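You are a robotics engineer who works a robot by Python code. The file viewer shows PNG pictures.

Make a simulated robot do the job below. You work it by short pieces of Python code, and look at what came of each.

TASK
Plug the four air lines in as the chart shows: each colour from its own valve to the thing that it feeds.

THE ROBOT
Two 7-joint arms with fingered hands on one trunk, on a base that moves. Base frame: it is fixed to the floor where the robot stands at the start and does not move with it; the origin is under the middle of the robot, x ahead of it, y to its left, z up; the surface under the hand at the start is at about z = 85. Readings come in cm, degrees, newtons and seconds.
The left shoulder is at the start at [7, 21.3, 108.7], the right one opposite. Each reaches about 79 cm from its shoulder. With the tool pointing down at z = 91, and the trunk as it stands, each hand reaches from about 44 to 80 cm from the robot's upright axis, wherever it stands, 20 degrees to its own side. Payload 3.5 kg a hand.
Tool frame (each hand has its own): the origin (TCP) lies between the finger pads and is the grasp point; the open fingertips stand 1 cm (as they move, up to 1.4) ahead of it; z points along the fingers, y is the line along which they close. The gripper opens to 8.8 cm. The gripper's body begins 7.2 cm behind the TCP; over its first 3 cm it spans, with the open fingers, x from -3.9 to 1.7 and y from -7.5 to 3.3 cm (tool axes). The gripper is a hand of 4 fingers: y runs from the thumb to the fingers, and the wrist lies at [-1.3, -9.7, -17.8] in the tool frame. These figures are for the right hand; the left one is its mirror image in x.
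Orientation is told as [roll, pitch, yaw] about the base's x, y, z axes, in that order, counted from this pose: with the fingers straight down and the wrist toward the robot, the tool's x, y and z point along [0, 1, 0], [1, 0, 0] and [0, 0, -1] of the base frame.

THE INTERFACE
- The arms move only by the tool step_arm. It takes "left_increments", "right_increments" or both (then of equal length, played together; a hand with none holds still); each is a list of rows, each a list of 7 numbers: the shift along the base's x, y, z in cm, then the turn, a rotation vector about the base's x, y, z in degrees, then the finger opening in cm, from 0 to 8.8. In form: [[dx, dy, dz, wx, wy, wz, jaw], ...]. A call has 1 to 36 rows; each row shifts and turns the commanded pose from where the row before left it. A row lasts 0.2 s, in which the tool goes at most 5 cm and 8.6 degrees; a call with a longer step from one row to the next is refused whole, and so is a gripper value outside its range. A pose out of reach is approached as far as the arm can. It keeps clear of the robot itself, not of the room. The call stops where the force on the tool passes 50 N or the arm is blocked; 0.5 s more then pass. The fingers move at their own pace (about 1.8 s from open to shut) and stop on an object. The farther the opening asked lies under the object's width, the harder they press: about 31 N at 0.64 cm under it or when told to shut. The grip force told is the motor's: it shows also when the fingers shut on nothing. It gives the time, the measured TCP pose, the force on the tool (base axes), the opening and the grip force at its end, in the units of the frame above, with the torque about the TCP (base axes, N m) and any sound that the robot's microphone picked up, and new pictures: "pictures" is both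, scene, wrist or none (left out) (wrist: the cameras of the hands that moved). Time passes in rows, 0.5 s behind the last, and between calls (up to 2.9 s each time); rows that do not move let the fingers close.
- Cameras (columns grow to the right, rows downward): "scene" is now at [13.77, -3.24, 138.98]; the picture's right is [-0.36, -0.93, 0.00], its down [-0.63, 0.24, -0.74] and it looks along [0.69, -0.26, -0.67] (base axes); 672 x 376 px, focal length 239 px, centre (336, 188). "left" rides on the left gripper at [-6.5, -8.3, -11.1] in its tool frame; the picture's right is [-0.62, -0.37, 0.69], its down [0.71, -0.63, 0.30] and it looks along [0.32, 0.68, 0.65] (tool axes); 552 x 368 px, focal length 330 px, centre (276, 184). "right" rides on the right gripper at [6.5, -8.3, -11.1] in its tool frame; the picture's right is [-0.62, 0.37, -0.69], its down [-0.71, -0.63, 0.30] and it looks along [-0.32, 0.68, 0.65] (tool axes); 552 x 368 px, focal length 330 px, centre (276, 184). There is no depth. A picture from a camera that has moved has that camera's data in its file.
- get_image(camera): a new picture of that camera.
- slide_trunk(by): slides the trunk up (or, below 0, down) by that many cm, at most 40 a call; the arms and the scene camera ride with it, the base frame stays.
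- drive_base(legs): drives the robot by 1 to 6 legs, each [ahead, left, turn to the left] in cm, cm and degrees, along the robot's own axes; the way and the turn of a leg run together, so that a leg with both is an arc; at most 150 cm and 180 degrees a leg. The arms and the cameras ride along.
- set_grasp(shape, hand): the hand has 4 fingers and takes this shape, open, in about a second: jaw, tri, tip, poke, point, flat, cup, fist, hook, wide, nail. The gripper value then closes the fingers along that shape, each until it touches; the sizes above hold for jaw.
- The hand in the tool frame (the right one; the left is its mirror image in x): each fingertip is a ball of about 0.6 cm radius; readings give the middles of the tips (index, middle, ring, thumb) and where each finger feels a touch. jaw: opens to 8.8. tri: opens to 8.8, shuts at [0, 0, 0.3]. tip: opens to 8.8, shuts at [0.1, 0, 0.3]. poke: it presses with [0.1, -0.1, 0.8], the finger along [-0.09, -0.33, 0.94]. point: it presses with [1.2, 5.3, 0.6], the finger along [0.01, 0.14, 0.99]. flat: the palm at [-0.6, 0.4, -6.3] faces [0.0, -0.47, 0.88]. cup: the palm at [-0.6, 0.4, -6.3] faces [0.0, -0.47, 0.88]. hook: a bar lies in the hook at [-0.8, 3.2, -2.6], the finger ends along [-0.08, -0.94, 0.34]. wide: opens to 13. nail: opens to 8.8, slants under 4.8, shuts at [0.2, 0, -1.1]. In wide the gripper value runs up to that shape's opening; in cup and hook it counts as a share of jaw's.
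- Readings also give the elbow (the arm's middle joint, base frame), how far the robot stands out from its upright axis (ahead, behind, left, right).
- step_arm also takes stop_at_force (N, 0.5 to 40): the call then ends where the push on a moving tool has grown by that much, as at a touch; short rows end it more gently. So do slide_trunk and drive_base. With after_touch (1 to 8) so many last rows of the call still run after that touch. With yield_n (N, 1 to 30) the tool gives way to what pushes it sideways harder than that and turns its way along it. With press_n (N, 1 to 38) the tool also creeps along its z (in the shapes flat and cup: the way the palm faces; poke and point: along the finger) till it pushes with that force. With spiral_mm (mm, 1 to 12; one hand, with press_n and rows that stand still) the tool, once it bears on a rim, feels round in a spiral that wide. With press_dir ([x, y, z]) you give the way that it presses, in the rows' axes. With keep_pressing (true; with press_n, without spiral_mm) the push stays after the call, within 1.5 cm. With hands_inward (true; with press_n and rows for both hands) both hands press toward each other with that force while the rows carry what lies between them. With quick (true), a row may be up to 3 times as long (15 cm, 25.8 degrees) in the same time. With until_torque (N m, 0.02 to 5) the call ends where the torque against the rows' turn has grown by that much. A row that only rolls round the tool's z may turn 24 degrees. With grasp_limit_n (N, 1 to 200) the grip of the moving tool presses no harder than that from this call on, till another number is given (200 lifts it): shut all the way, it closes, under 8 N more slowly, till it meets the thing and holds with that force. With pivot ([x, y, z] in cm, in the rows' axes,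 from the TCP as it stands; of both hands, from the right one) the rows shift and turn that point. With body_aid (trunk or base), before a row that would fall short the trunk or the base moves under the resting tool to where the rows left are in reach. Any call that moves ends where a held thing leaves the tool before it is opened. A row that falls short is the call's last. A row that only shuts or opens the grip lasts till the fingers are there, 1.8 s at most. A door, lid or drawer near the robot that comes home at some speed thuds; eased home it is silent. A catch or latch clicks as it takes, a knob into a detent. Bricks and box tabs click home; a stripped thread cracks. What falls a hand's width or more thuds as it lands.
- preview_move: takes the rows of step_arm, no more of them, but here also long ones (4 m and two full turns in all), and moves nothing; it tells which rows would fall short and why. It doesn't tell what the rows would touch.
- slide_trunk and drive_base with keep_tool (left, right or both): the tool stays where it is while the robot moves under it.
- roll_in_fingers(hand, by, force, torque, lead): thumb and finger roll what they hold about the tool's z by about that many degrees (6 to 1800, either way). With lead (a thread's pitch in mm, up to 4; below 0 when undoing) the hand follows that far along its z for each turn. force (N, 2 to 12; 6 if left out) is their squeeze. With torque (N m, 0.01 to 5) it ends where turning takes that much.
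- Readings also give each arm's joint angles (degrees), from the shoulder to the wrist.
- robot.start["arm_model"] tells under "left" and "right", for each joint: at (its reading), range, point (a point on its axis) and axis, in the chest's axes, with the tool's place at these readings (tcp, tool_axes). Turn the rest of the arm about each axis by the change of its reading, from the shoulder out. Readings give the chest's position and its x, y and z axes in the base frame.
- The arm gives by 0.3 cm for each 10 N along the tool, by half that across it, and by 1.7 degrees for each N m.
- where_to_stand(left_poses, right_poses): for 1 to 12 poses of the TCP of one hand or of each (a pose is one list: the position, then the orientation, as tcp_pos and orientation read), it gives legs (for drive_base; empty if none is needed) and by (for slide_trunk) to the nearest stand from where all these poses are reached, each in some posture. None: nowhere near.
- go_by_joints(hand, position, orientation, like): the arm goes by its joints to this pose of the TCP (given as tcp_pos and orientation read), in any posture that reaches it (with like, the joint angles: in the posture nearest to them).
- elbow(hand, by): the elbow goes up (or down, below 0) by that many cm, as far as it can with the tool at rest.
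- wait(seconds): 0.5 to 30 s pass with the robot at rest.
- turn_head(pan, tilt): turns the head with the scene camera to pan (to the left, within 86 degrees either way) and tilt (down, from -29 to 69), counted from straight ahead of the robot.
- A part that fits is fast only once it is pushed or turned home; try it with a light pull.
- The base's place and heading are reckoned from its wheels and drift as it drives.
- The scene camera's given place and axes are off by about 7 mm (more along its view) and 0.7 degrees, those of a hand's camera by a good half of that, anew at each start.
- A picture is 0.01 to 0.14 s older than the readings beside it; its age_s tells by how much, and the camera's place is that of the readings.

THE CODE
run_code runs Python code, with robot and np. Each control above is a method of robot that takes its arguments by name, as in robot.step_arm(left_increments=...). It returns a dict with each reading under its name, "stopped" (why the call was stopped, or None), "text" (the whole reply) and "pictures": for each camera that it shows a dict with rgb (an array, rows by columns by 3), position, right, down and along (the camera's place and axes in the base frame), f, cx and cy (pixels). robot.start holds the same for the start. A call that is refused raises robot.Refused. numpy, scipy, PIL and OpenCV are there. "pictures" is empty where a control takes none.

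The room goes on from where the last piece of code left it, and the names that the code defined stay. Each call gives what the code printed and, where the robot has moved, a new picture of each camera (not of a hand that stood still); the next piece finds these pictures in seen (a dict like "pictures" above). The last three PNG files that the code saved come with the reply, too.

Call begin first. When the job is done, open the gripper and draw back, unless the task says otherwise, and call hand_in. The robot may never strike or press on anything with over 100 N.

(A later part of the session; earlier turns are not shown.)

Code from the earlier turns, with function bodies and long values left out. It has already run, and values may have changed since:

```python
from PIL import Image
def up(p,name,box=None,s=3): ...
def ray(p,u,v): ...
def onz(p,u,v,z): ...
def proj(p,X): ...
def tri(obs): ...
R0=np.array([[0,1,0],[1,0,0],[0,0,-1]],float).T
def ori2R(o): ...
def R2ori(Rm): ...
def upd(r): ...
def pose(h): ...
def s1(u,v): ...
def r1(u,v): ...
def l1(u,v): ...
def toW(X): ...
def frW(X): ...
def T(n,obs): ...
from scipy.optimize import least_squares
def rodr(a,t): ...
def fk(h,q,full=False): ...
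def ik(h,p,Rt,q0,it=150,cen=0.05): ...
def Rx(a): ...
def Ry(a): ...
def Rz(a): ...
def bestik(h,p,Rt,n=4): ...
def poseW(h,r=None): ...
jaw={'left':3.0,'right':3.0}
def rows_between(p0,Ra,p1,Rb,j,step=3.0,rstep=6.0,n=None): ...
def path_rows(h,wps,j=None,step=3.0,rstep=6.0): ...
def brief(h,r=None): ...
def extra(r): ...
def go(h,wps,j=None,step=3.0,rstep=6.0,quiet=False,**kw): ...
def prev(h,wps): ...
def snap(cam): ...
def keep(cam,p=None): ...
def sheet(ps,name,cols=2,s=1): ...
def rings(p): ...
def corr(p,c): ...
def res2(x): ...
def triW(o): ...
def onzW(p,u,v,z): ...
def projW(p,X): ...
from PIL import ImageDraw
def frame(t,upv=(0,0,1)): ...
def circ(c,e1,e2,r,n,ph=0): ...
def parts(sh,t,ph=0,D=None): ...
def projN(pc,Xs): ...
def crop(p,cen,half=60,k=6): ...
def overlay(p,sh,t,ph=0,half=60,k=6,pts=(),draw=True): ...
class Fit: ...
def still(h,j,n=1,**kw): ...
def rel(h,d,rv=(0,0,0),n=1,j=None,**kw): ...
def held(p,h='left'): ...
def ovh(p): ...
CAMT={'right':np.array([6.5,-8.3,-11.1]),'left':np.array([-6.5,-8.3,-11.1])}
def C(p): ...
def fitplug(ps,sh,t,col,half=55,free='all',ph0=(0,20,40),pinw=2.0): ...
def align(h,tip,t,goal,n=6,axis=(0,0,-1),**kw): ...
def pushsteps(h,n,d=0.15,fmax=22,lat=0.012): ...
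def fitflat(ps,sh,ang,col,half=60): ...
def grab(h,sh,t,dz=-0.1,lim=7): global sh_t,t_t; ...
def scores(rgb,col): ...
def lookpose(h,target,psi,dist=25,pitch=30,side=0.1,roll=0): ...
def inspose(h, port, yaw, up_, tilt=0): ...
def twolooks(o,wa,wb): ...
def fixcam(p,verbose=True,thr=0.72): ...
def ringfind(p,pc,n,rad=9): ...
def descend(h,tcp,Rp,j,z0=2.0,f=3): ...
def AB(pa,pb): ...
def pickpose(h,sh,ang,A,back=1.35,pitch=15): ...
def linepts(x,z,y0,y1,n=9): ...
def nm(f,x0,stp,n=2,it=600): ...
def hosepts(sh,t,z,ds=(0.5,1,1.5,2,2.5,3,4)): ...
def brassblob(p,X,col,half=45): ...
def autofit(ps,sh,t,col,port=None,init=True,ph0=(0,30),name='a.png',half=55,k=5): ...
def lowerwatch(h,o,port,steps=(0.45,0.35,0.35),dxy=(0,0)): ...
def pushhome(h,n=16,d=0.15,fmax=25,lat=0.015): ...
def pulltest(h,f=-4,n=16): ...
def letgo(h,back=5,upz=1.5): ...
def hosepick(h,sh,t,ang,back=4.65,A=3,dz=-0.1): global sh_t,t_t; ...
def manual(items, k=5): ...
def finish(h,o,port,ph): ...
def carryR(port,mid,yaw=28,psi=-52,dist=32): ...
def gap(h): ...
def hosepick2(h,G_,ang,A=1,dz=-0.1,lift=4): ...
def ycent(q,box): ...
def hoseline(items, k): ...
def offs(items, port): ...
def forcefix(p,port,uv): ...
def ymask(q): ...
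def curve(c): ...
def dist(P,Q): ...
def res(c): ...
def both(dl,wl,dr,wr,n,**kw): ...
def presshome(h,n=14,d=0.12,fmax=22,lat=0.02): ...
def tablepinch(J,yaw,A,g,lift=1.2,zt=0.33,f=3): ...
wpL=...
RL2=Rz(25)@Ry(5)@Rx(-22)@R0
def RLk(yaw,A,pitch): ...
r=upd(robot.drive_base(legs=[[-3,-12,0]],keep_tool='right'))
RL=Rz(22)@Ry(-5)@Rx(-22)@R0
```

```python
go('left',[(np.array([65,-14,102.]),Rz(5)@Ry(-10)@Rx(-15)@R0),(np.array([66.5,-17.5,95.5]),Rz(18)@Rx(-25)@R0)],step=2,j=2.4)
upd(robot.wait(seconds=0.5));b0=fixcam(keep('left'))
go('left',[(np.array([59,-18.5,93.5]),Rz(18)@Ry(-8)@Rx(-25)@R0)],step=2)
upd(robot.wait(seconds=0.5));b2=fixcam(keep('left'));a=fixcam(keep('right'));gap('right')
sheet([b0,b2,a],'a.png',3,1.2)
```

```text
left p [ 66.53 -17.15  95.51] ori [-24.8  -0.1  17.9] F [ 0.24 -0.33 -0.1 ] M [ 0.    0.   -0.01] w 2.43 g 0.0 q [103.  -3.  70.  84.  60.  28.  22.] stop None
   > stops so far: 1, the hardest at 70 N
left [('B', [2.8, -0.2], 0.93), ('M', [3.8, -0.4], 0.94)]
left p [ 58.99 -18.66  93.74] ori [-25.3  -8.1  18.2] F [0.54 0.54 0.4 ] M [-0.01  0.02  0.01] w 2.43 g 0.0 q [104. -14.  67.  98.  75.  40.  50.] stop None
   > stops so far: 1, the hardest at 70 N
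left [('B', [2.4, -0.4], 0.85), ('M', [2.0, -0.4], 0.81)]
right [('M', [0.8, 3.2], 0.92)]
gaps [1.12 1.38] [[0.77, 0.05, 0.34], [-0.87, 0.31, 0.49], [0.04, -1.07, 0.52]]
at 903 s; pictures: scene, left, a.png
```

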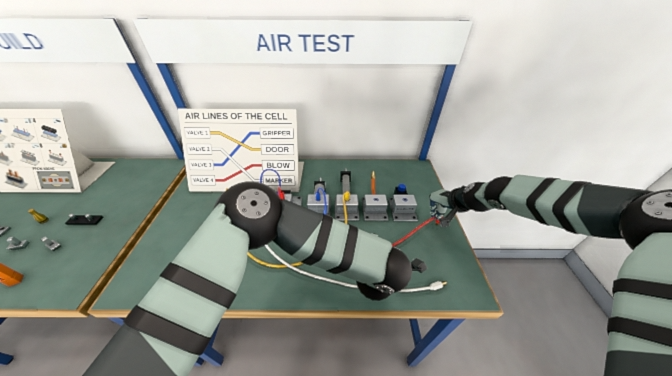

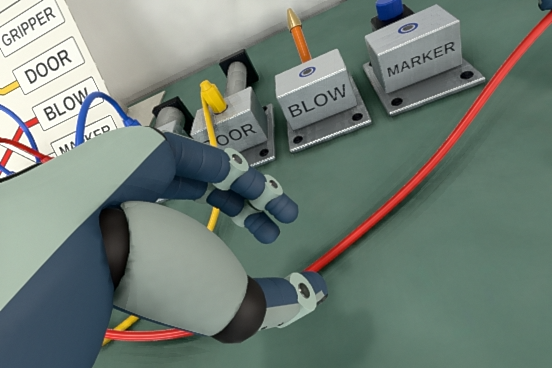

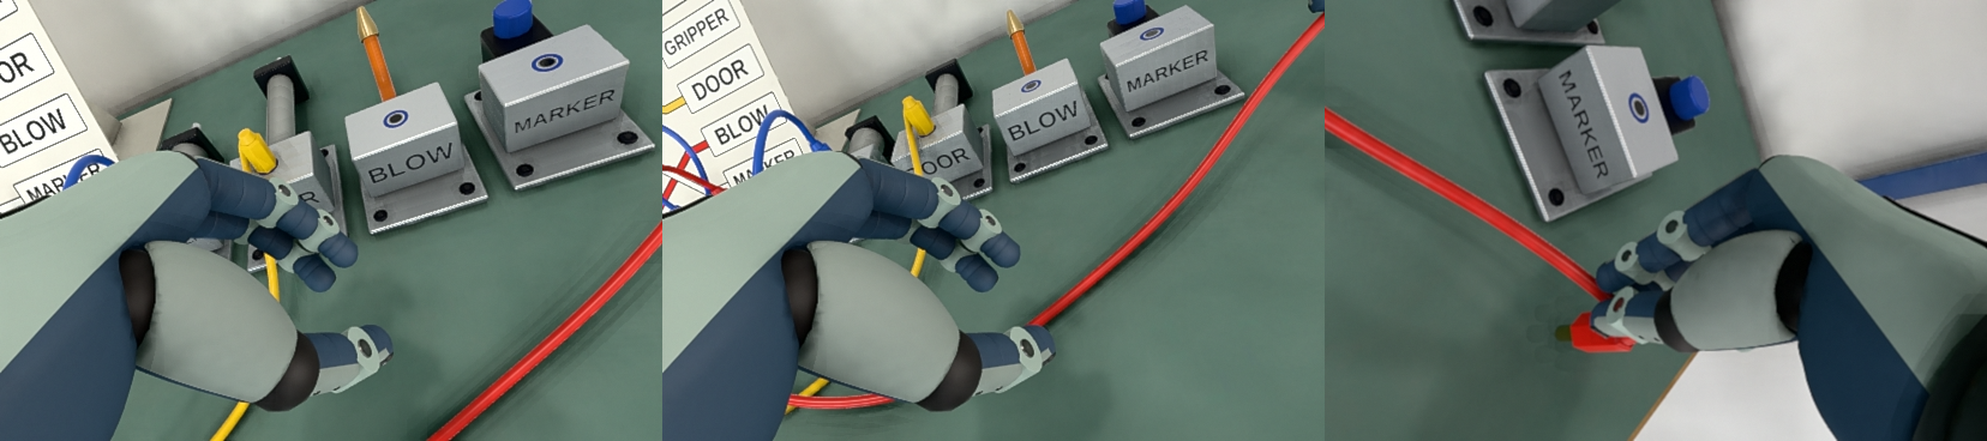

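```python
def rmask(q):
    im=np.asarray(q['rgb']).astype(float);return (im[...,0]>85)&(im[...,0]>1.45*im[...,1])&(im[...,2]>0.6*im[...,1])
def cols(m,us,v0,v1): return np.array([(u+.5,0.5*(np.nonzero(m[v0:v1,u])[0].min()+np.nonzero(m[v0:v1,u])[0].max())+v0+.5) for u in us if m[v0:v1,u].any()])
def fitcurve(items,g,y0,y1,c0):
    ys=np.linspace(y0,y1,160);ym=(y0+y1)/2
    def curve(c):
        t=(ys-ym)/10;return np.c_[np.polyval(c[:4],t),ys,np.polyval(c[4:],t)]
    def res(c):
        X=curve(c);i=np.argmin(abs(ys-g[1]))
        return np.r_[np.concatenate([dist(P,projN(C(q),X)) for q,P in items]),(X[i]-g)[[0,2]]*2]
    c=least_squares(res,c0,loss='soft_l1').x;print('res',np.round(np.percentile(abs(res(c)),[50,90,100]),2));return ys,curve(c)
p,Rm=poseW('right');g=p+Rm@np.array([0,-0.3,0.5])
ys,X=fitcurve([(b0,cols(rmask(b0),range(378,548,6),150,368)),(b2,cols(rmask(b2),range(322,540,6),0,275)),(a,cols(rmask(a),range(2,215,8),60,250))],g,-40,-10,[0,0,-5,66,0,0,-3,87.])
for y in (-38,-35,-32,-29,-26,-24,-22,-20,-17,-14): print(X[np.argmin(abs(ys-y))])
```

```text
res [0.73 2.09 3.36]
[ 74.16 -37.92  90.46]
[ 72.17 -35.09  90.08]
[ 70.34 -32.08  89.04]
[ 68.72 -29.06  87.7 ]
[ 67.24 -26.04  86.38]
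[ 66.26 -23.96  85.67]
[ 65.38 -22.08  85.26]
[ 64.4  -20.    85.18]
[ 62.87 -16.98  85.96]
[ 61.18 -13.96  88.12]
at 903 s; pictures: none, as the robot has not moved
```

```python
from scipy.interpolate import CubicSpline
def fitcurve(items,g,y1,x1,n=8):
    yk=np.linspace(g[1],y1,n);ys=np.linspace(g[1]-1,y1,200)
    def curve(c): return np.c_[CubicSpline(yk,c[:n])(ys),ys,CubicSpline(yk,c[n:])(ys)]
    def res(c):
        X=curve(c)
        return np.r_[np.concatenate([dist(P,projN(C(q),X)) for q,P in items]),(c[0]-g[0])*4,(c[n]-g[2])*4,np.diff(c[:n],3)*1.5,np.diff(c[n:],3)*1.5,np.minimum(c[n:]-85.3,0)*10]
    s_=np.clip((yk-g[1])/20,0,1)
    c=least_squares(res,np.r_[np.linspace(g[0],x1,n),85.3+(g[2]-85.3)*(1-s_)**1.5],loss='soft_l1').x
    X=curve(c);print('res',[np.round(np.percentile(abs(dist(P,projN(C(q),X))),[50,90]),2).tolist() for q,P in items]);return ys,X
items=[(b0,cols(rmask(b0),range(378,548,6),150,368)),(b2,cols(rmask(b2),range(322,540,6),0,275)),(a,cols(rmask(a),range(2,215,8),60,250))]
ys,X=fitcurve(items,g,-14,62)
for y in (-38,-35,-32,-29,-26,-24,-22,-20,-17,-14): print(X[np.argmin(abs(ys-y))])
ims=[]
for q,P in items:
    im=Image.fromarray(np.asarray(q['rgb']).astype(np.uint8));d=ImageDraw.Draw(im)
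    for u,v in P: d.point((u,v),fill=(255,255,0))
    for u,v in projN(C(q),X[::8]): d.point((u,v),fill=(0,255,255))
    ims.append(np.array(im))
sheet(ims,'a.png',3,1.2)
```

```text
res [[0.15, 0.43], [0.29, 1.18], [0.32, 0.67]]
[ 73.23 -38.    91.4 ]
[ 72.24 -35.05  89.94]
[ 70.52 -31.97  88.76]
[ 68.75 -29.01  87.46]
[ 67.24 -26.06  86.29]
[ 66.29 -24.01  85.74]
[ 65.33 -21.96  85.44]
[ 64.38 -20.03  85.31]
[ 62.78 -16.95  85.32]
[ 61.14 -14.    85.69]
at 903 s; pictures: a.png
```

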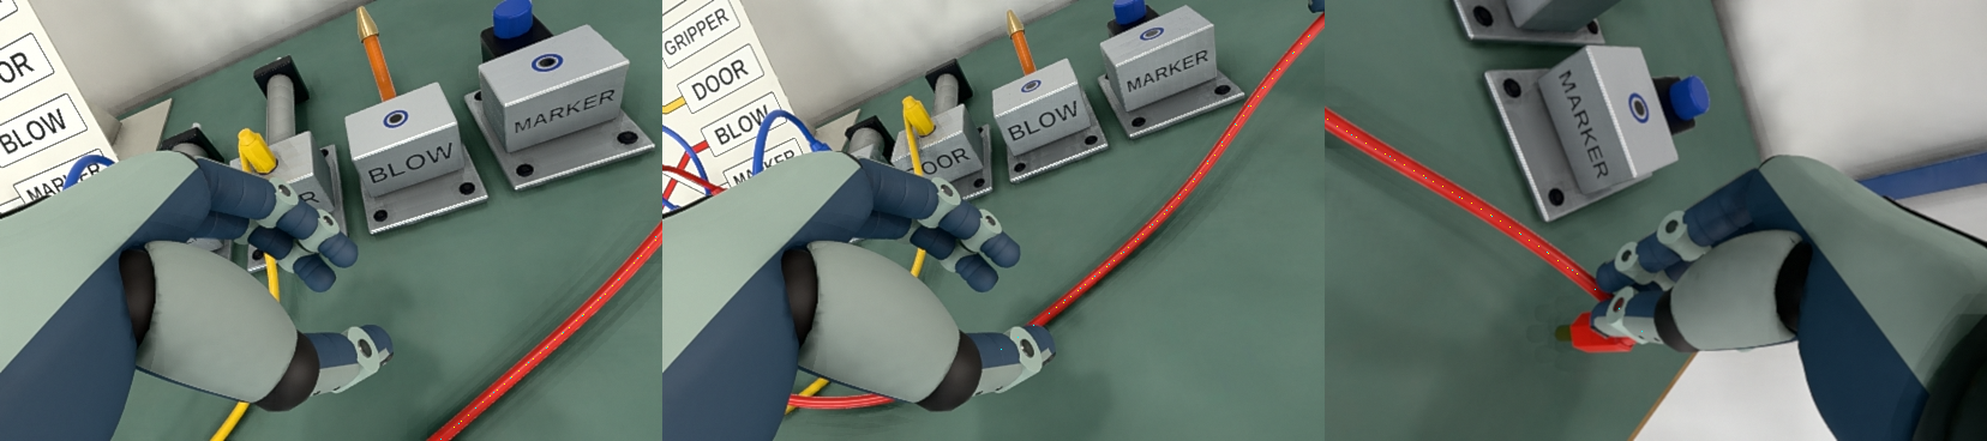

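```python
go('right',[(np.array([73.2,-37.8,94.3]),Rz(20)@Rx(-9)@R0)],step=0.35,quiet=True);gap('right')
p,Rm=poseW('right');rc=p+Rm@CAMT['right'];print('rcam',rc)
for yaw,A,pt in ((27,52,0),(20,52,0),(27,45,0),(15,55,5)):
    R_=RLk(yaw,A,pt);T=np.array([67.8,-27.2,86.9]);print(yaw,A,pt,'lcam',T+R_@CAMT['left'],np.linalg.norm(T+R_@CAMT['left']-rc).round(1),end=' ')
    rows=path_rows('left',[(T-R_[:,2]*4+[0,0,4],R_),(T+[0,0,2.5],R_),(T,R_),(T+[-2,4,3],R_)],None,10,20)
    print(robot.preview_move(left_increments=rows)['text'].split('\n')[0])
upd(robot.wait(seconds=0.5));b2=fixcam(keep('left'));a=fixcam(keep('right'))
```

```text
gaps [1.12 1.38] [[0.77, 0.05, 0.34], [-0.87, 0.31, 0.49], [0.04, -1.07, 0.52]]
rcam [ 62.63 -32.8  104.52]
27 52 0 lcam [ 58.25 -26.74  98.86] 9.4 every row is in reach
20 52 0 lcam [ 58.38 -25.58  98.86] 10.1 every row is in reach
27 45 0 lcam [ 58.93 -28.07  99.35] 7.9 every row is in reach
15 55 5 lcam [ 57.65 -25.01  98.15] 11.2 every row is in reach
left [('B', [2.4, -0.4], 0.85), ('M', [2.0, -0.4], 0.81)]
right [('M', [2.8, 2.2], 0.93)]
at 905 s; pictures: scene, right
```

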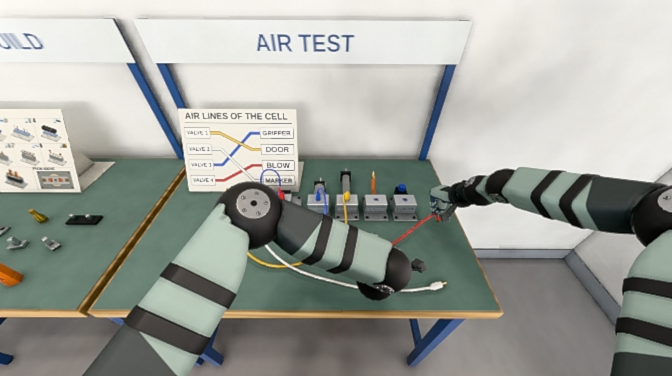

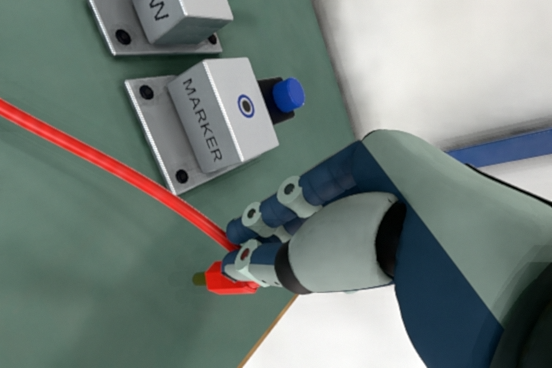

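```python
R_=RLk(25,48,0);T=np.array([67.8,-27.2,86.9])
go('left',[(np.array([66.5,-23.0,92.5]),R_)],step=1.5,j=2.4)
upd(robot.wait(seconds=0.5));b3=fixcam(keep('left'));gap('right')
p,Rm=poseW('right');g=p+Rm@np.array([0,-0.3,0.5])
m3=rmask(b3)
items=[(b3,cols(m3,range(340,548,6),0,368)),(b2,cols(rmask(b2),range(322,520,6),0,275)),(a,cols(rmask(a),range(2,215,8),60,250))]
ys,X=fitcurve(items,g,-16,63)
for y in (-35,-32,-29,-28,-27,-26,-24,-22,-20): print(X[np.argmin(abs(ys-y))])
ims=[]
for q,P in items:
    im=Image.fromarray(np.asarray(q['rgb']).astype(np.uint8));d=ImageDraw.Draw(im)
    for u,v in P: d.point((u,v),fill=(255,255,0))
    for u,v in projN(C(q),X[::8]): d.point((u,v),fill=(0,255,255))
    ims.append(np.array(im))
sheet(ims,'a.png',3,1.2)
```

```text
left p [ 66.51 -23.44  92.31] ori [-48.    0.3  25.1] F [ 0.52 -0.22 -0.3 ] M [-0.   -0.02 -0.02] w 2.43 g 0.1 q [97. -9. 60. 83. 40. 45. 39.] stop None
   > stops so far: 1, the hardest at 70 N
left [('B', [2.8, -0.4], 0.9), ('M', [3.0, -0.4], 0.9)]
gaps [1.12 1.38] [[0.77, 0.05, 0.34], [-0.87, 0.31, 0.49], [0.04, -1.07, 0.52]]
res [[0.16, 0.52], [0.11, 0.33], [0.17, 0.38]]
[ 71.94 -35.01  92.49]
[ 70.6  -32.03  90.81]
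[ 68.99 -29.06  88.94]
[ 68.44 -28.03  88.33]
[ 67.92 -26.99  87.78]
[ 67.41 -25.96  87.29]
[ 66.46 -24.02  86.51]
[ 65.46 -21.96  85.9 ]
[ 64.49 -20.01  85.51]
at 908 s; pictures: scene, left, a.png
```

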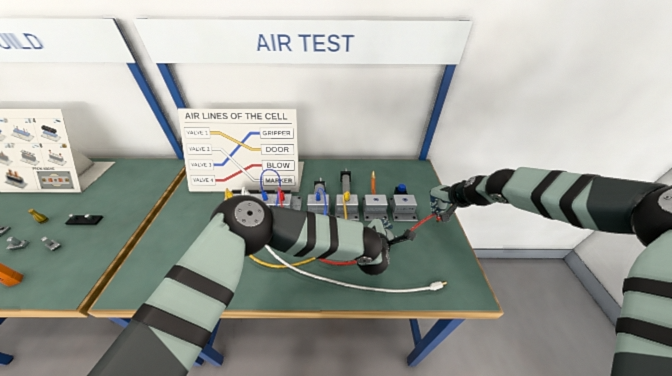

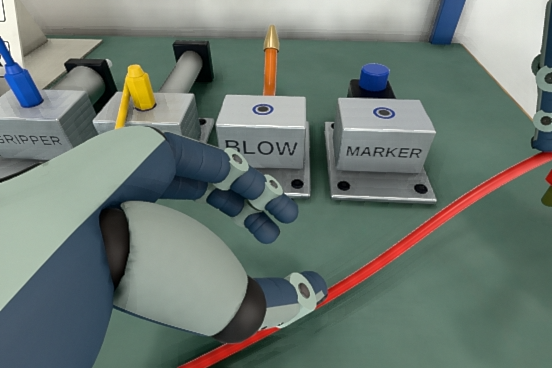

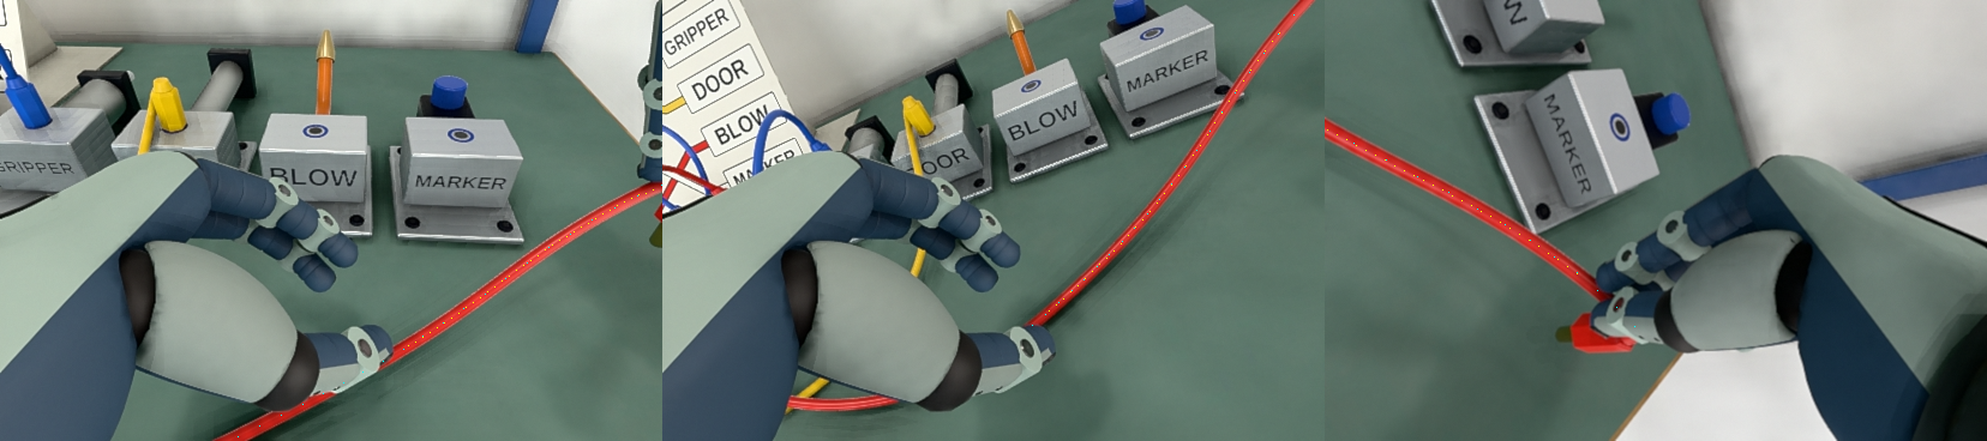

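```python
Pk=X[np.argmin(abs(ys+26.0))];RL=RLk(26,43,0)
tl=Pk-RL@np.array([0,0,-0.45])
go('left',[(tl+[0,0,3],RL)],step=1.0,quiet=True)
go('left',[(tl+[0,0,0.6],RL)],step=0.6,quiet=True)
pl,_=poseW('left');e=tl-pl
rel('left',e,n=3)
b=keep('left');pl,Rl=poseW('left');print('hose in tool',Rl.T@(Pk-pl))
jaw['left']=0.15
r=upd(robot.step_arm(left_increments=[[0,0,0,0,0,0,0.15]]*5,grasp_limit_n=4));gap('left');gap('right')
b_=keep('left')
sheet([crop(q,(285,245),80,5)[0] for q in (b,b_)],'a.png',2)
```

```text
left p [ 67.75 -26.36  87.07] ori [-42.6  -0.2  25.8] F [-0.39  0.7   0.9 ] M [0.01 0.01 0.01] w 2.43 g 0.1 q [ 86. -18.  61.  64.  39.  42.  26.] stop None
   > stops so far: 1, the hardest at 70 N
hose in tool [ 0.22 -0.14 -0.5 ]
gaps [1.09 0.94] [[-0.96, 0.41, 0.4], [0.76, 0.26, 0.36], [-0.03, -0.68, 0.46]]
gaps [1.12 1.38] [[0.77, 0.05, 0.34], [-0.87, 0.31, 0.49], [0.04, -1.07, 0.52]]
at 915 s; pictures: scene, left, a.png
```

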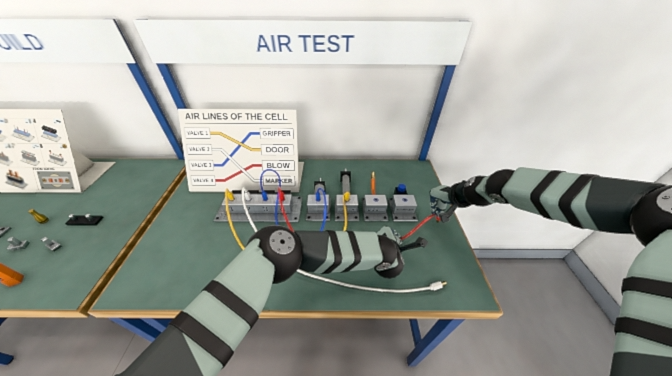

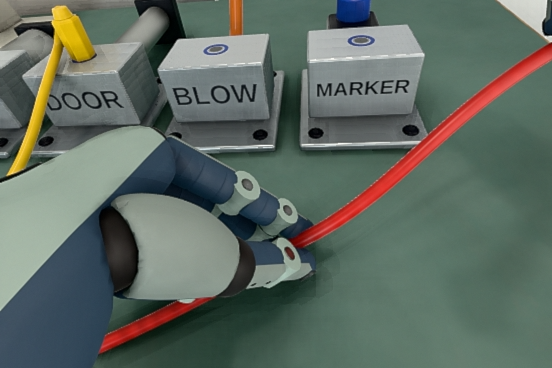

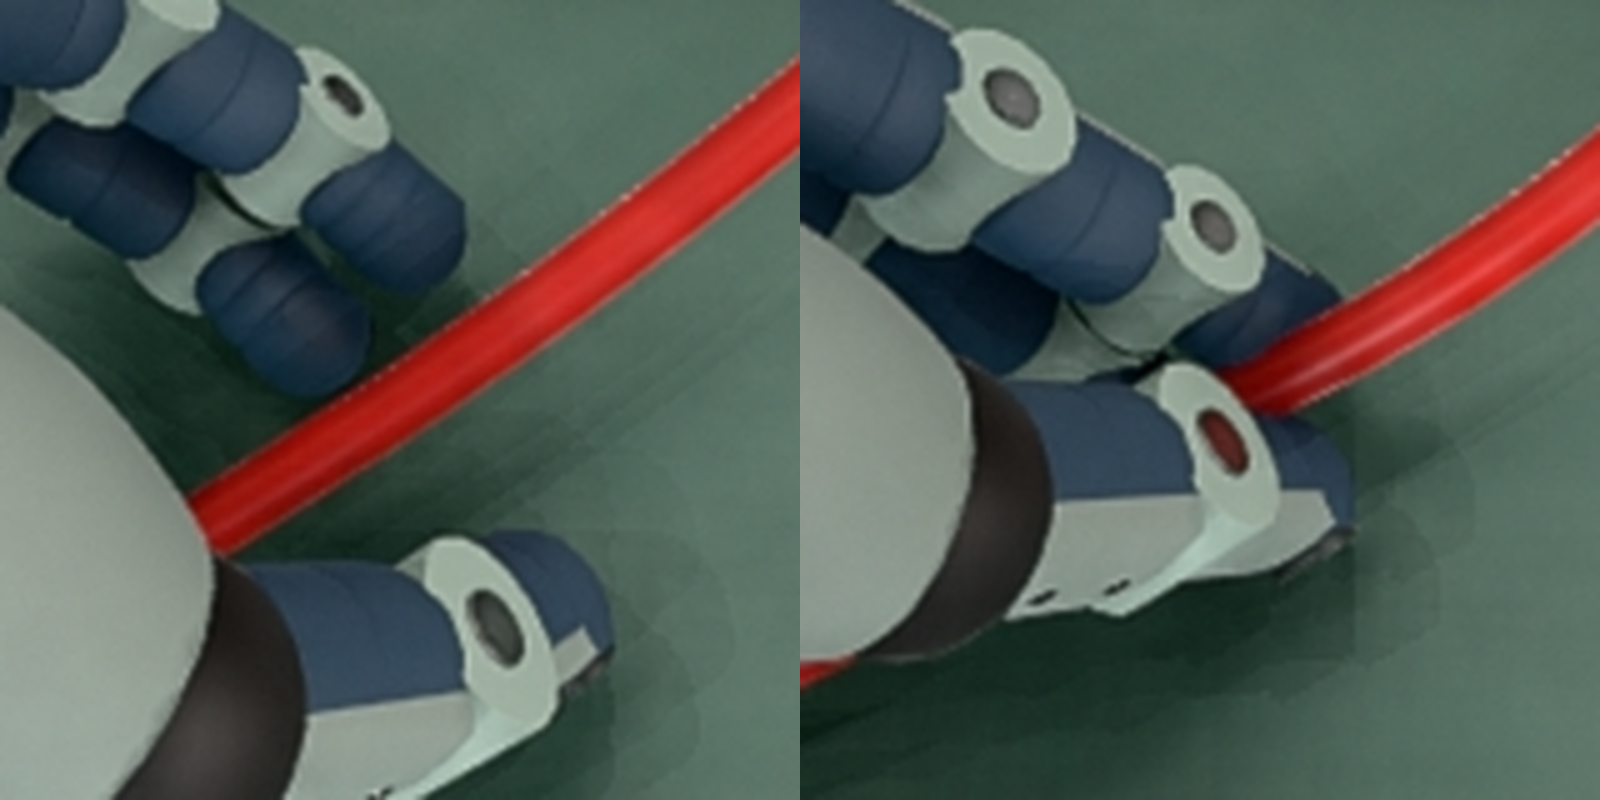

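```python
hd=np.array([np.sin(np.radians(26)),-np.cos(np.radians(26)),0]);axh=Rz(26)@np.array([1,0,0.])
both([0,0,0.5],axh*8,hd*1.0+[0,0,-3.3],[0,0,3],12);gap('left');gap('right')
both([0,0,0],[0,0,0],hd*0.1+[0,0,-1.0],[0,0,0],4);brief('right')
ang=np.radians([0,15,30,45,60,72]);
for a0_,a1_ in zip(ang[:-1],ang[1:]):
    dy=4.6*(np.sin(a1_)-np.sin(a0_));dz=4.6*(np.cos(a1_)-np.cos(a0_))
    both(-hd*dy*1.07,[0,0,0],-hd*dy+[0,0,dz],axh*1.5,2)
brief('left');brief('right');gap('left');gap('right')
a=keep('right');b=keep('left')
```

```text
gaps [0.93 0.94] [[-0.8, 0.25, 0.48], [0.76, 0.26, 0.36], [-0.03, -0.68, 0.46]]
gaps [1.12 1.38] [[0.77, 0.05, 0.34], [-0.87, 0.31, 0.49], [0.04, -1.07, 0.52]]
right p [ 73.77 -38.44  89.99] ori [-9.1  0.  23.1] F [ 0.32 -1.6   0.9 ] M [-0.04  0.02 -0.02] w 0.0 g 7.5 q [114.  38.  26.  80.  13.  -3. -65.] stop None
left p [ 65.52 -22.18  87.46] ori [-34.9   0.1  25.8] F [-0.26  0.65 -0.4 ] M [-0.01 -0.    0.02] w 0.01 g 4.2 q [ 86. -11.  69.  74.  52.  45.  27.] stop None
right p [ 71.81 -34.52  86.97] ori [-1.8  0.2 23.2] F [ 0.38 -0.93 -0.6 ] M [ 0.   -0.01  0.01] w 0.0 g 6.5 q [110.  38.  30.  83.  10.  -3. -62.] stop None
gaps [1.1  0.94] [[-0.89, 0.42, 0.38], [0.76, 0.26, 0.36], [-0.03, -0.68, 0.46]]
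gaps [1.12 1.38] [[0.77, 0.05, 0.34], [-0.87, 0.31, 0.49], [0.04, -1.07, 0.52]]
at 923 s; pictures: scene, right, left
```

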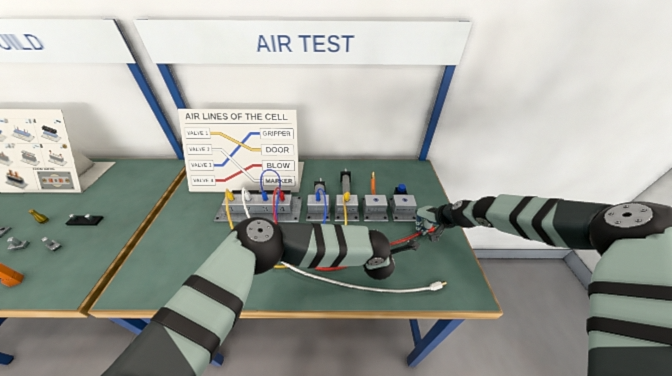

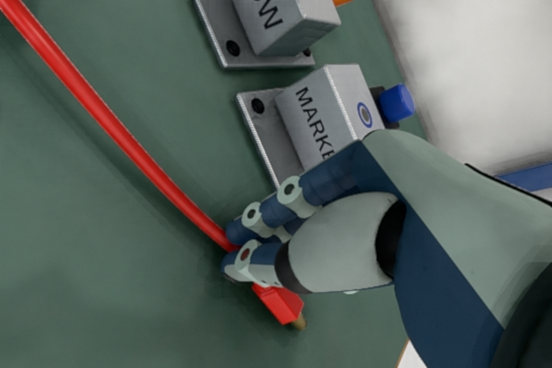

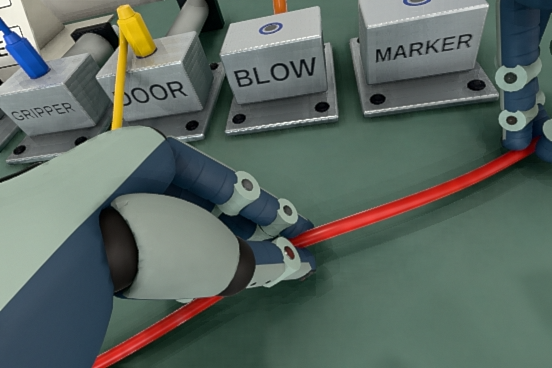

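```python
rel('right',hd*0.1+[0,0,-0.6],n=3)
jaw['right']=2.2
upd(robot.step_arm(right_increments=[[0,0,0,0,0,0,2.2]]*2))
both([0,0,1.3],[0,0,0],hd*2.5+[0,0,4.5],[0,0,0],6)
upd(robot.wait(seconds=0.5))
aA=fixcam(keep('right'));bA=fixcam(keep('left'))
p,Rm=poseW('right')
go('right',[(p+[2.5,-1,0.5],Rz(0)@Ry(12)@R0)],step=1.5,quiet=True)
upd(robot.wait(seconds=0.5))
aB=fixcam(keep('right'));bB=fixcam(keep('left'));gap('left')
sheet([aA,aB,bB],'a.png',2,1.7)
```

```text
right p [ 71.87 -34.61  86.39] ori [-1.7  0.1 23.3] F [-1.55  1.96  1.4 ] M [0.1  0.02 0.  ] w 0.0 g 6.5 q [108.  38.  30.  82.  10.  -3. -62.] stop None
   > stops so far: 1, the hardest at 70 N
right [('M', [1.8, 2.0], 0.91)]
left [('B', [2.2, -1.2], 0.86), ('M', [4.0, -1.8], 0.83)]
right [('M', [4.2, 4.0], 0.92)]
left [('B', [2.2, -1.2], 0.85), ('M', [3.0, -1.8], 0.83)]
gaps [1.1  0.94] [[-0.89, 0.42, 0.38], [0.76, 0.26, 0.36], [-0.03, -0.68, 0.46]]
at 929 s; pictures: scene, right, left, a.png
```

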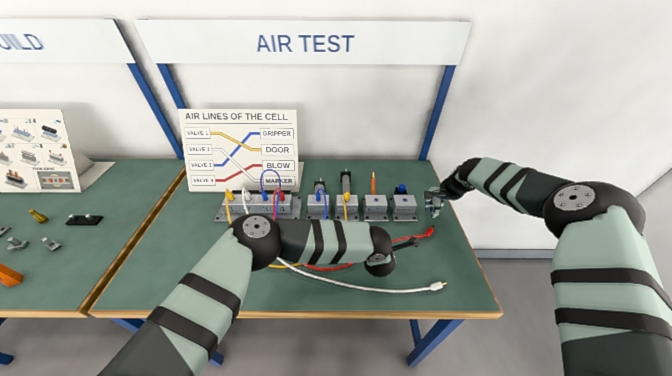

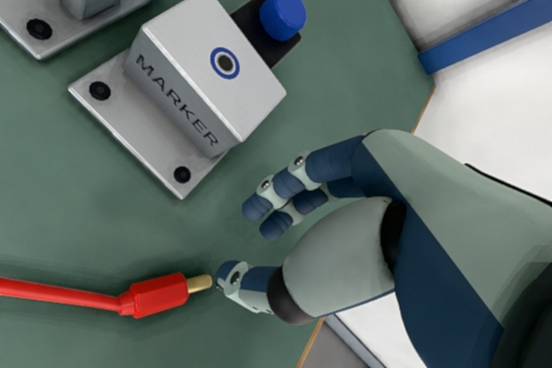

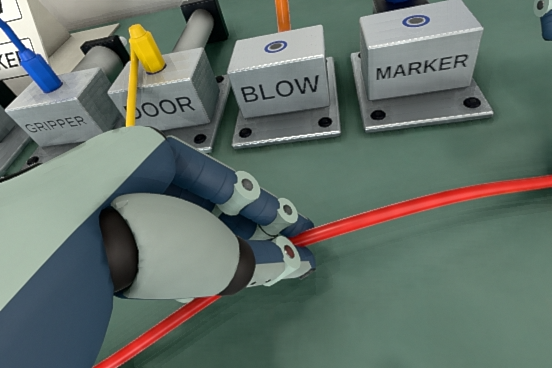

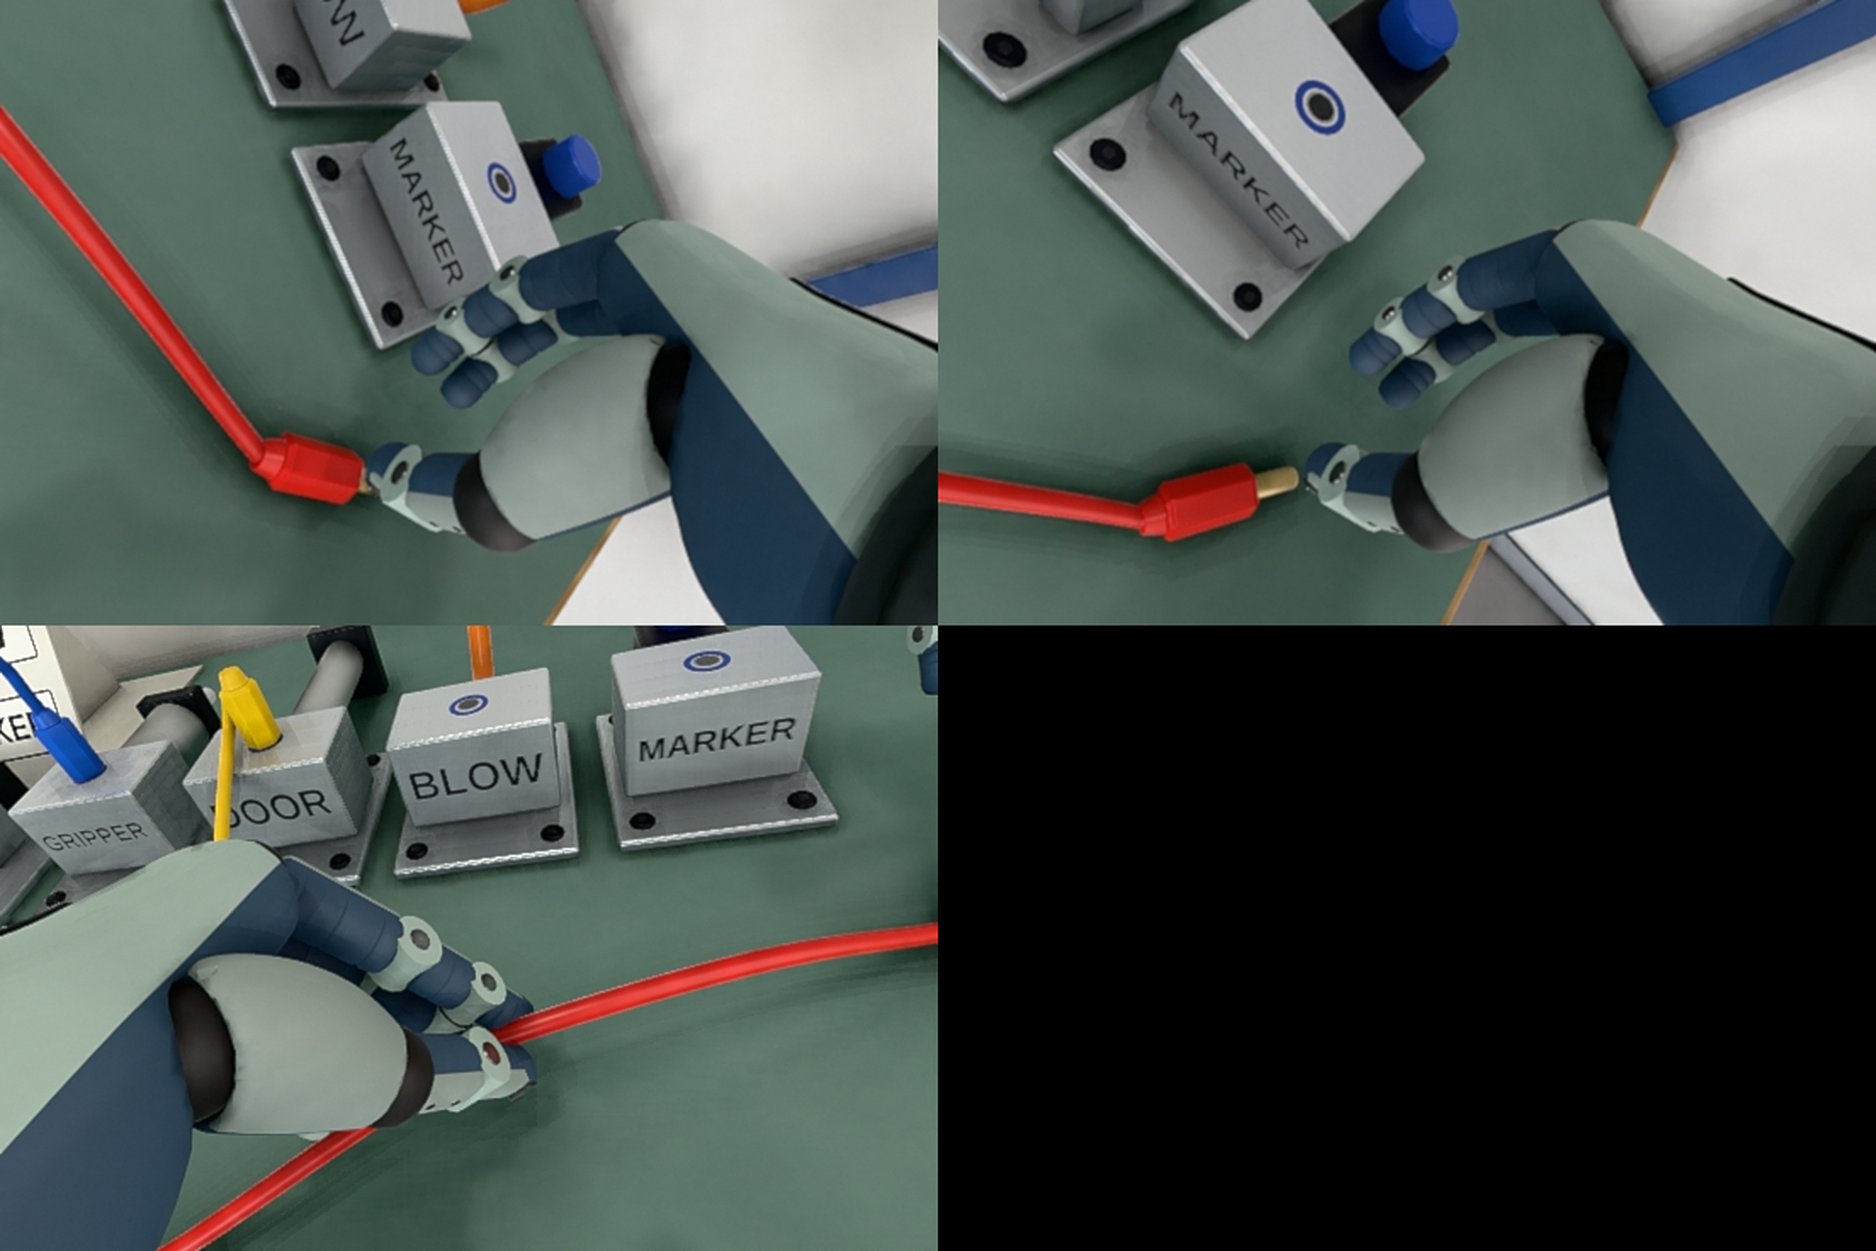

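```python
rel('left',[-0.8,3.4,0.2],n=8);gap('left')
upd(robot.wait(seconds=0.5))
go('right',[(np.array([73.5,-35.5,91.3]),Rz(-5)@Ry(12)@R0)],step=1.5,quiet=True)
upd(robot.wait(seconds=0.5));aB=fixcam(keep('right'))
go('right',[(np.array([70.5,-34.5,90.8]),Rz(18)@R0)],step=1.5,quiet=True)
upd(robot.wait(seconds=0.5));aA=fixcam(keep('right'));bB=fixcam(keep('left'))
sheet([aA,aB,bB],'a.png',2,1.7)
```

```text
left p [ 64.7  -18.83  89.  ] ori [-34.9   0.1  25.8] F [ 0.08 -0.19 -1.4 ] M [0.   0.   0.02] w 0.01 g 4.2 q [89. -4. 70. 85. 56. 47. 32.] stop None
   > stops so far: 1, the hardest at 70 N
gaps [1.1  0.94] [[-0.89, 0.42, 0.38], [0.76, 0.26, 0.36], [-0.03, -0.68, 0.46]]
right [('M', [2.8, 2.4], 0.93)]
right [('M', [2.4, 3.2], 0.9)]
left [('B', [2.4, 1.6], 0.85)]
at 935 s; pictures: scene, right, left, a.png
```

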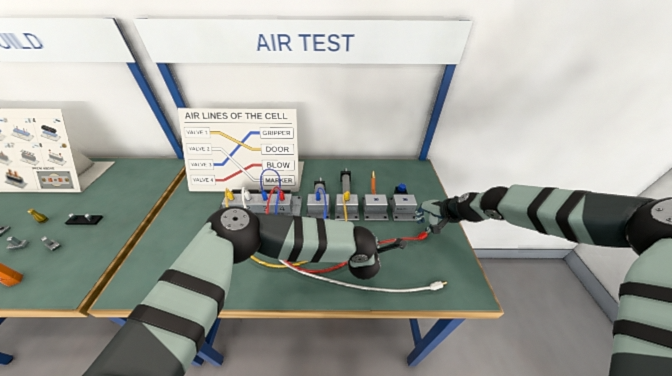

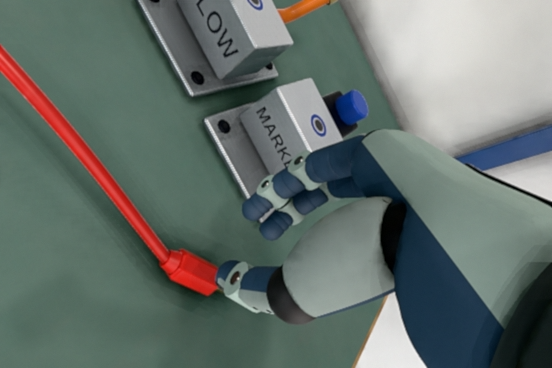

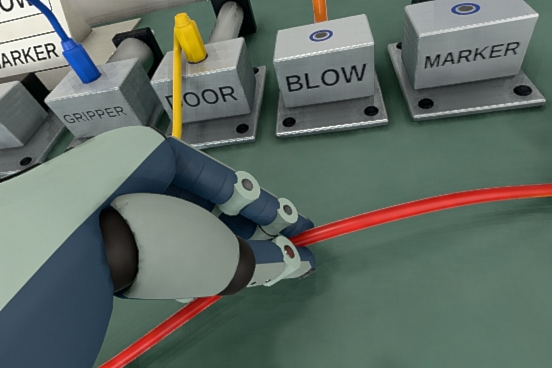

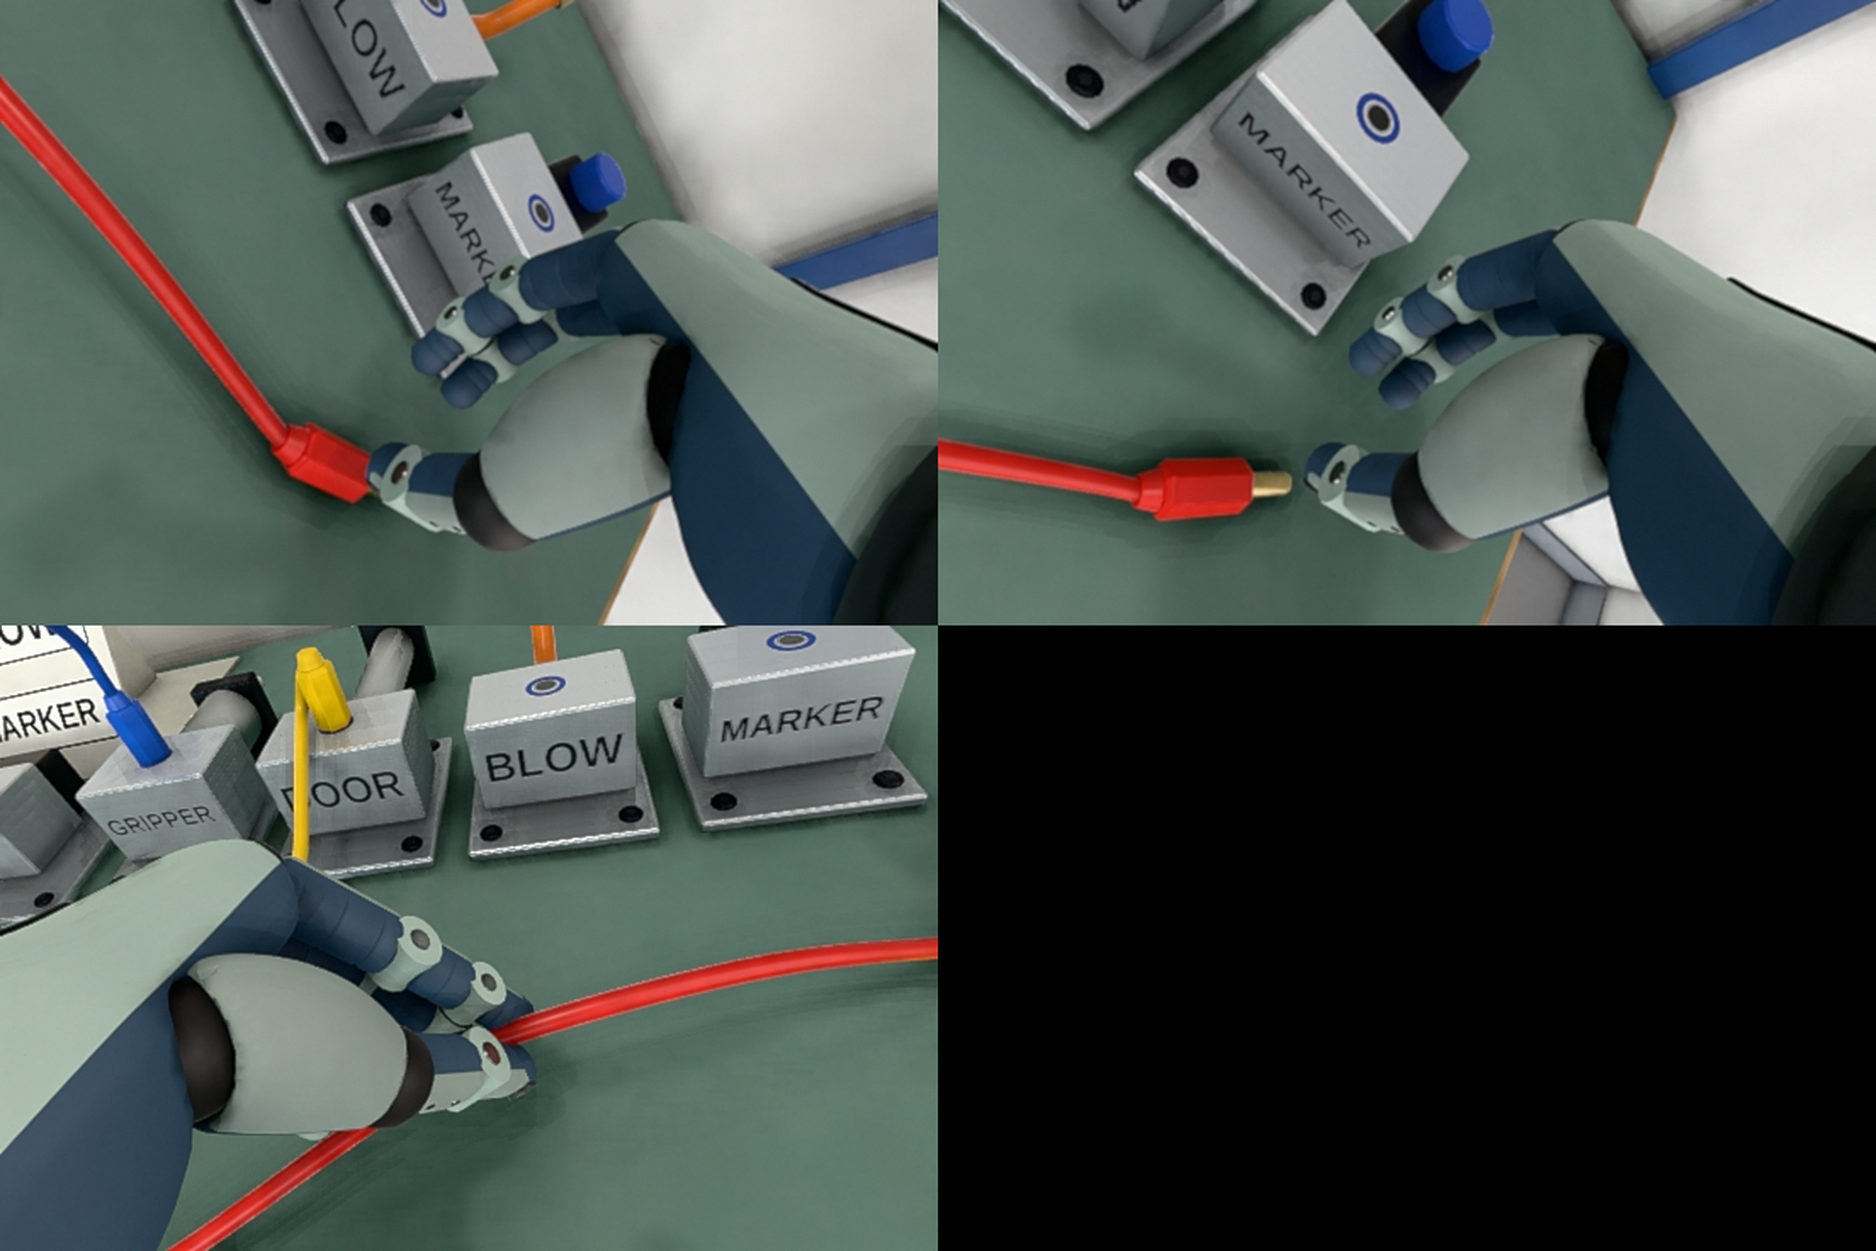

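```python
def nofix(q): q=dict(q);q.pop('fix',None);return q
qA,qB=nofix(aA),nofix(aB)
Jm,e=triW([(qA,283/1.7,440/1.7),(qB,202/1.7,490/1.7)]);print('J',Jm,e,onzW(qA,283/1.7,440/1.7,85.8),onzW(qB,202/1.7,490/1.7,85.8))
ns,ds=hoseline([(qA,(0,0),1.7,(277,433),(215,352)),(qB,(0,0),1.7,(195,489),(85,467))],0)
u=np.cross(*ns);u/=np.linalg.norm(u)*np.sign(u[1]);print('u',u,'yaw',np.degrees(np.arctan2(-u[0],u[1])),'slope',np.degrees(np.arcsin(u[2])))
pl,Rl=poseW('left');gl=pl+Rl@np.array([0,-0.1,-0.2]);print('chord',(gl-Jm),np.degrees(np.arctan2(-(gl-Jm)[0],(gl-Jm)[1])))
for y in (0,1.5,3,5):
    print(np.linalg.solve(np.vstack([ns,[0,1,0]]),np.r_[ds,Jm[1]+y]))
```

```text
J [ 69.04 -33.11  86.07] [[-0.5, -0.5], [0.7, 0.2]] [ 69.18 -33.19  85.8 ] [ 69.04 -33.14  85.8 ]
plane angle 30.62838582286951
u [-0.3   0.87  0.4 ] yaw 18.976426113467166 slope 23.395573032041856
chord [-4.48 14.34  3.1 ] 17.339925901216702
[ 69.03 -33.11  86.07]
[ 68.51 -31.61  86.75]
[ 68.   -30.11  87.44]
[ 67.31 -28.11  88.35]
at 935 s; pictures: none, as the robot has not moved
```

```python
def proppinch(J,yaw,A,slope,g=1.5):
    Rp=Rz(yaw)@Rx(A)@R0;u=Rz(yaw)@np.array([0,np.cos(np.radians(slope)),np.sin(np.radians(slope))])
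    tcp=np.array(J)+g*u-Rp@np.array([0,-0.1,0.0]);print('tcp',tcp)
    go('right',[(tcp+[0,0,3.5],Rp)],j=1.8,quiet=True)
    go('right',[(tcp+[0,0,1.6],Rp)],quiet=True)
    p,_=poseW('right');e=tcp-p;e[2]=0
    go('right',[(tcp+0.5*e+[0,0,0.5],Rp)],step=0.3,quiet=True)
    p,_=poseW('right');e=tcp-p
    r=rel('right',[0.7*e[0],0.7*e[1],-1.1],n=8,stop_at_force=2)
    p,Rm=poseW('right');print('J in tool',Rm.T@(np.array(J)-p),'hose',Rm.T@(np.array(J)+g*u-p))
    q=keep('right');J=np.array(J)
    sheet([overlay(q,J,[0,0,-1],0,half=70,k=6,draw=False,pts=[J,J+g*u,J+2.8*u])],'a.png',1)
    return tcp
J=np.array([69.08,-33.15,85.8])
tcp=proppinch(J,18,15,21)
```

```text
tcp [ 68.74 -31.79  86.34]
right p [ 68.8  -31.53  86.19] ori [15.3  0.1 18. ] F [-0.5 -0.1  0.4] M [-0.02 -0.01 -0.01] w 1.89 g 0.1 q [107.  45.  33.  86.   6.  -8. -53.] stop stopped in row 6 (right hand): the force on the tool changed by as much as was asked; the commanded pose now lies on the row's line, as far along as the tool got
   > right_touch: [-, [-1.1, 1.29, 0.96], -, -]
   > stops so far: 1, the hardest at 70 N
   > stopped in row 6 (right hand): the force on the tool changed by as much as was asked; the commanded pose now lies on the row's line, as far along as the tool got
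J in tool [-1.67 -0.23 -0.05] hose [-0.18 -0.23 -0.2 ]
at 940 s; pictures: scene, right, a.png
```

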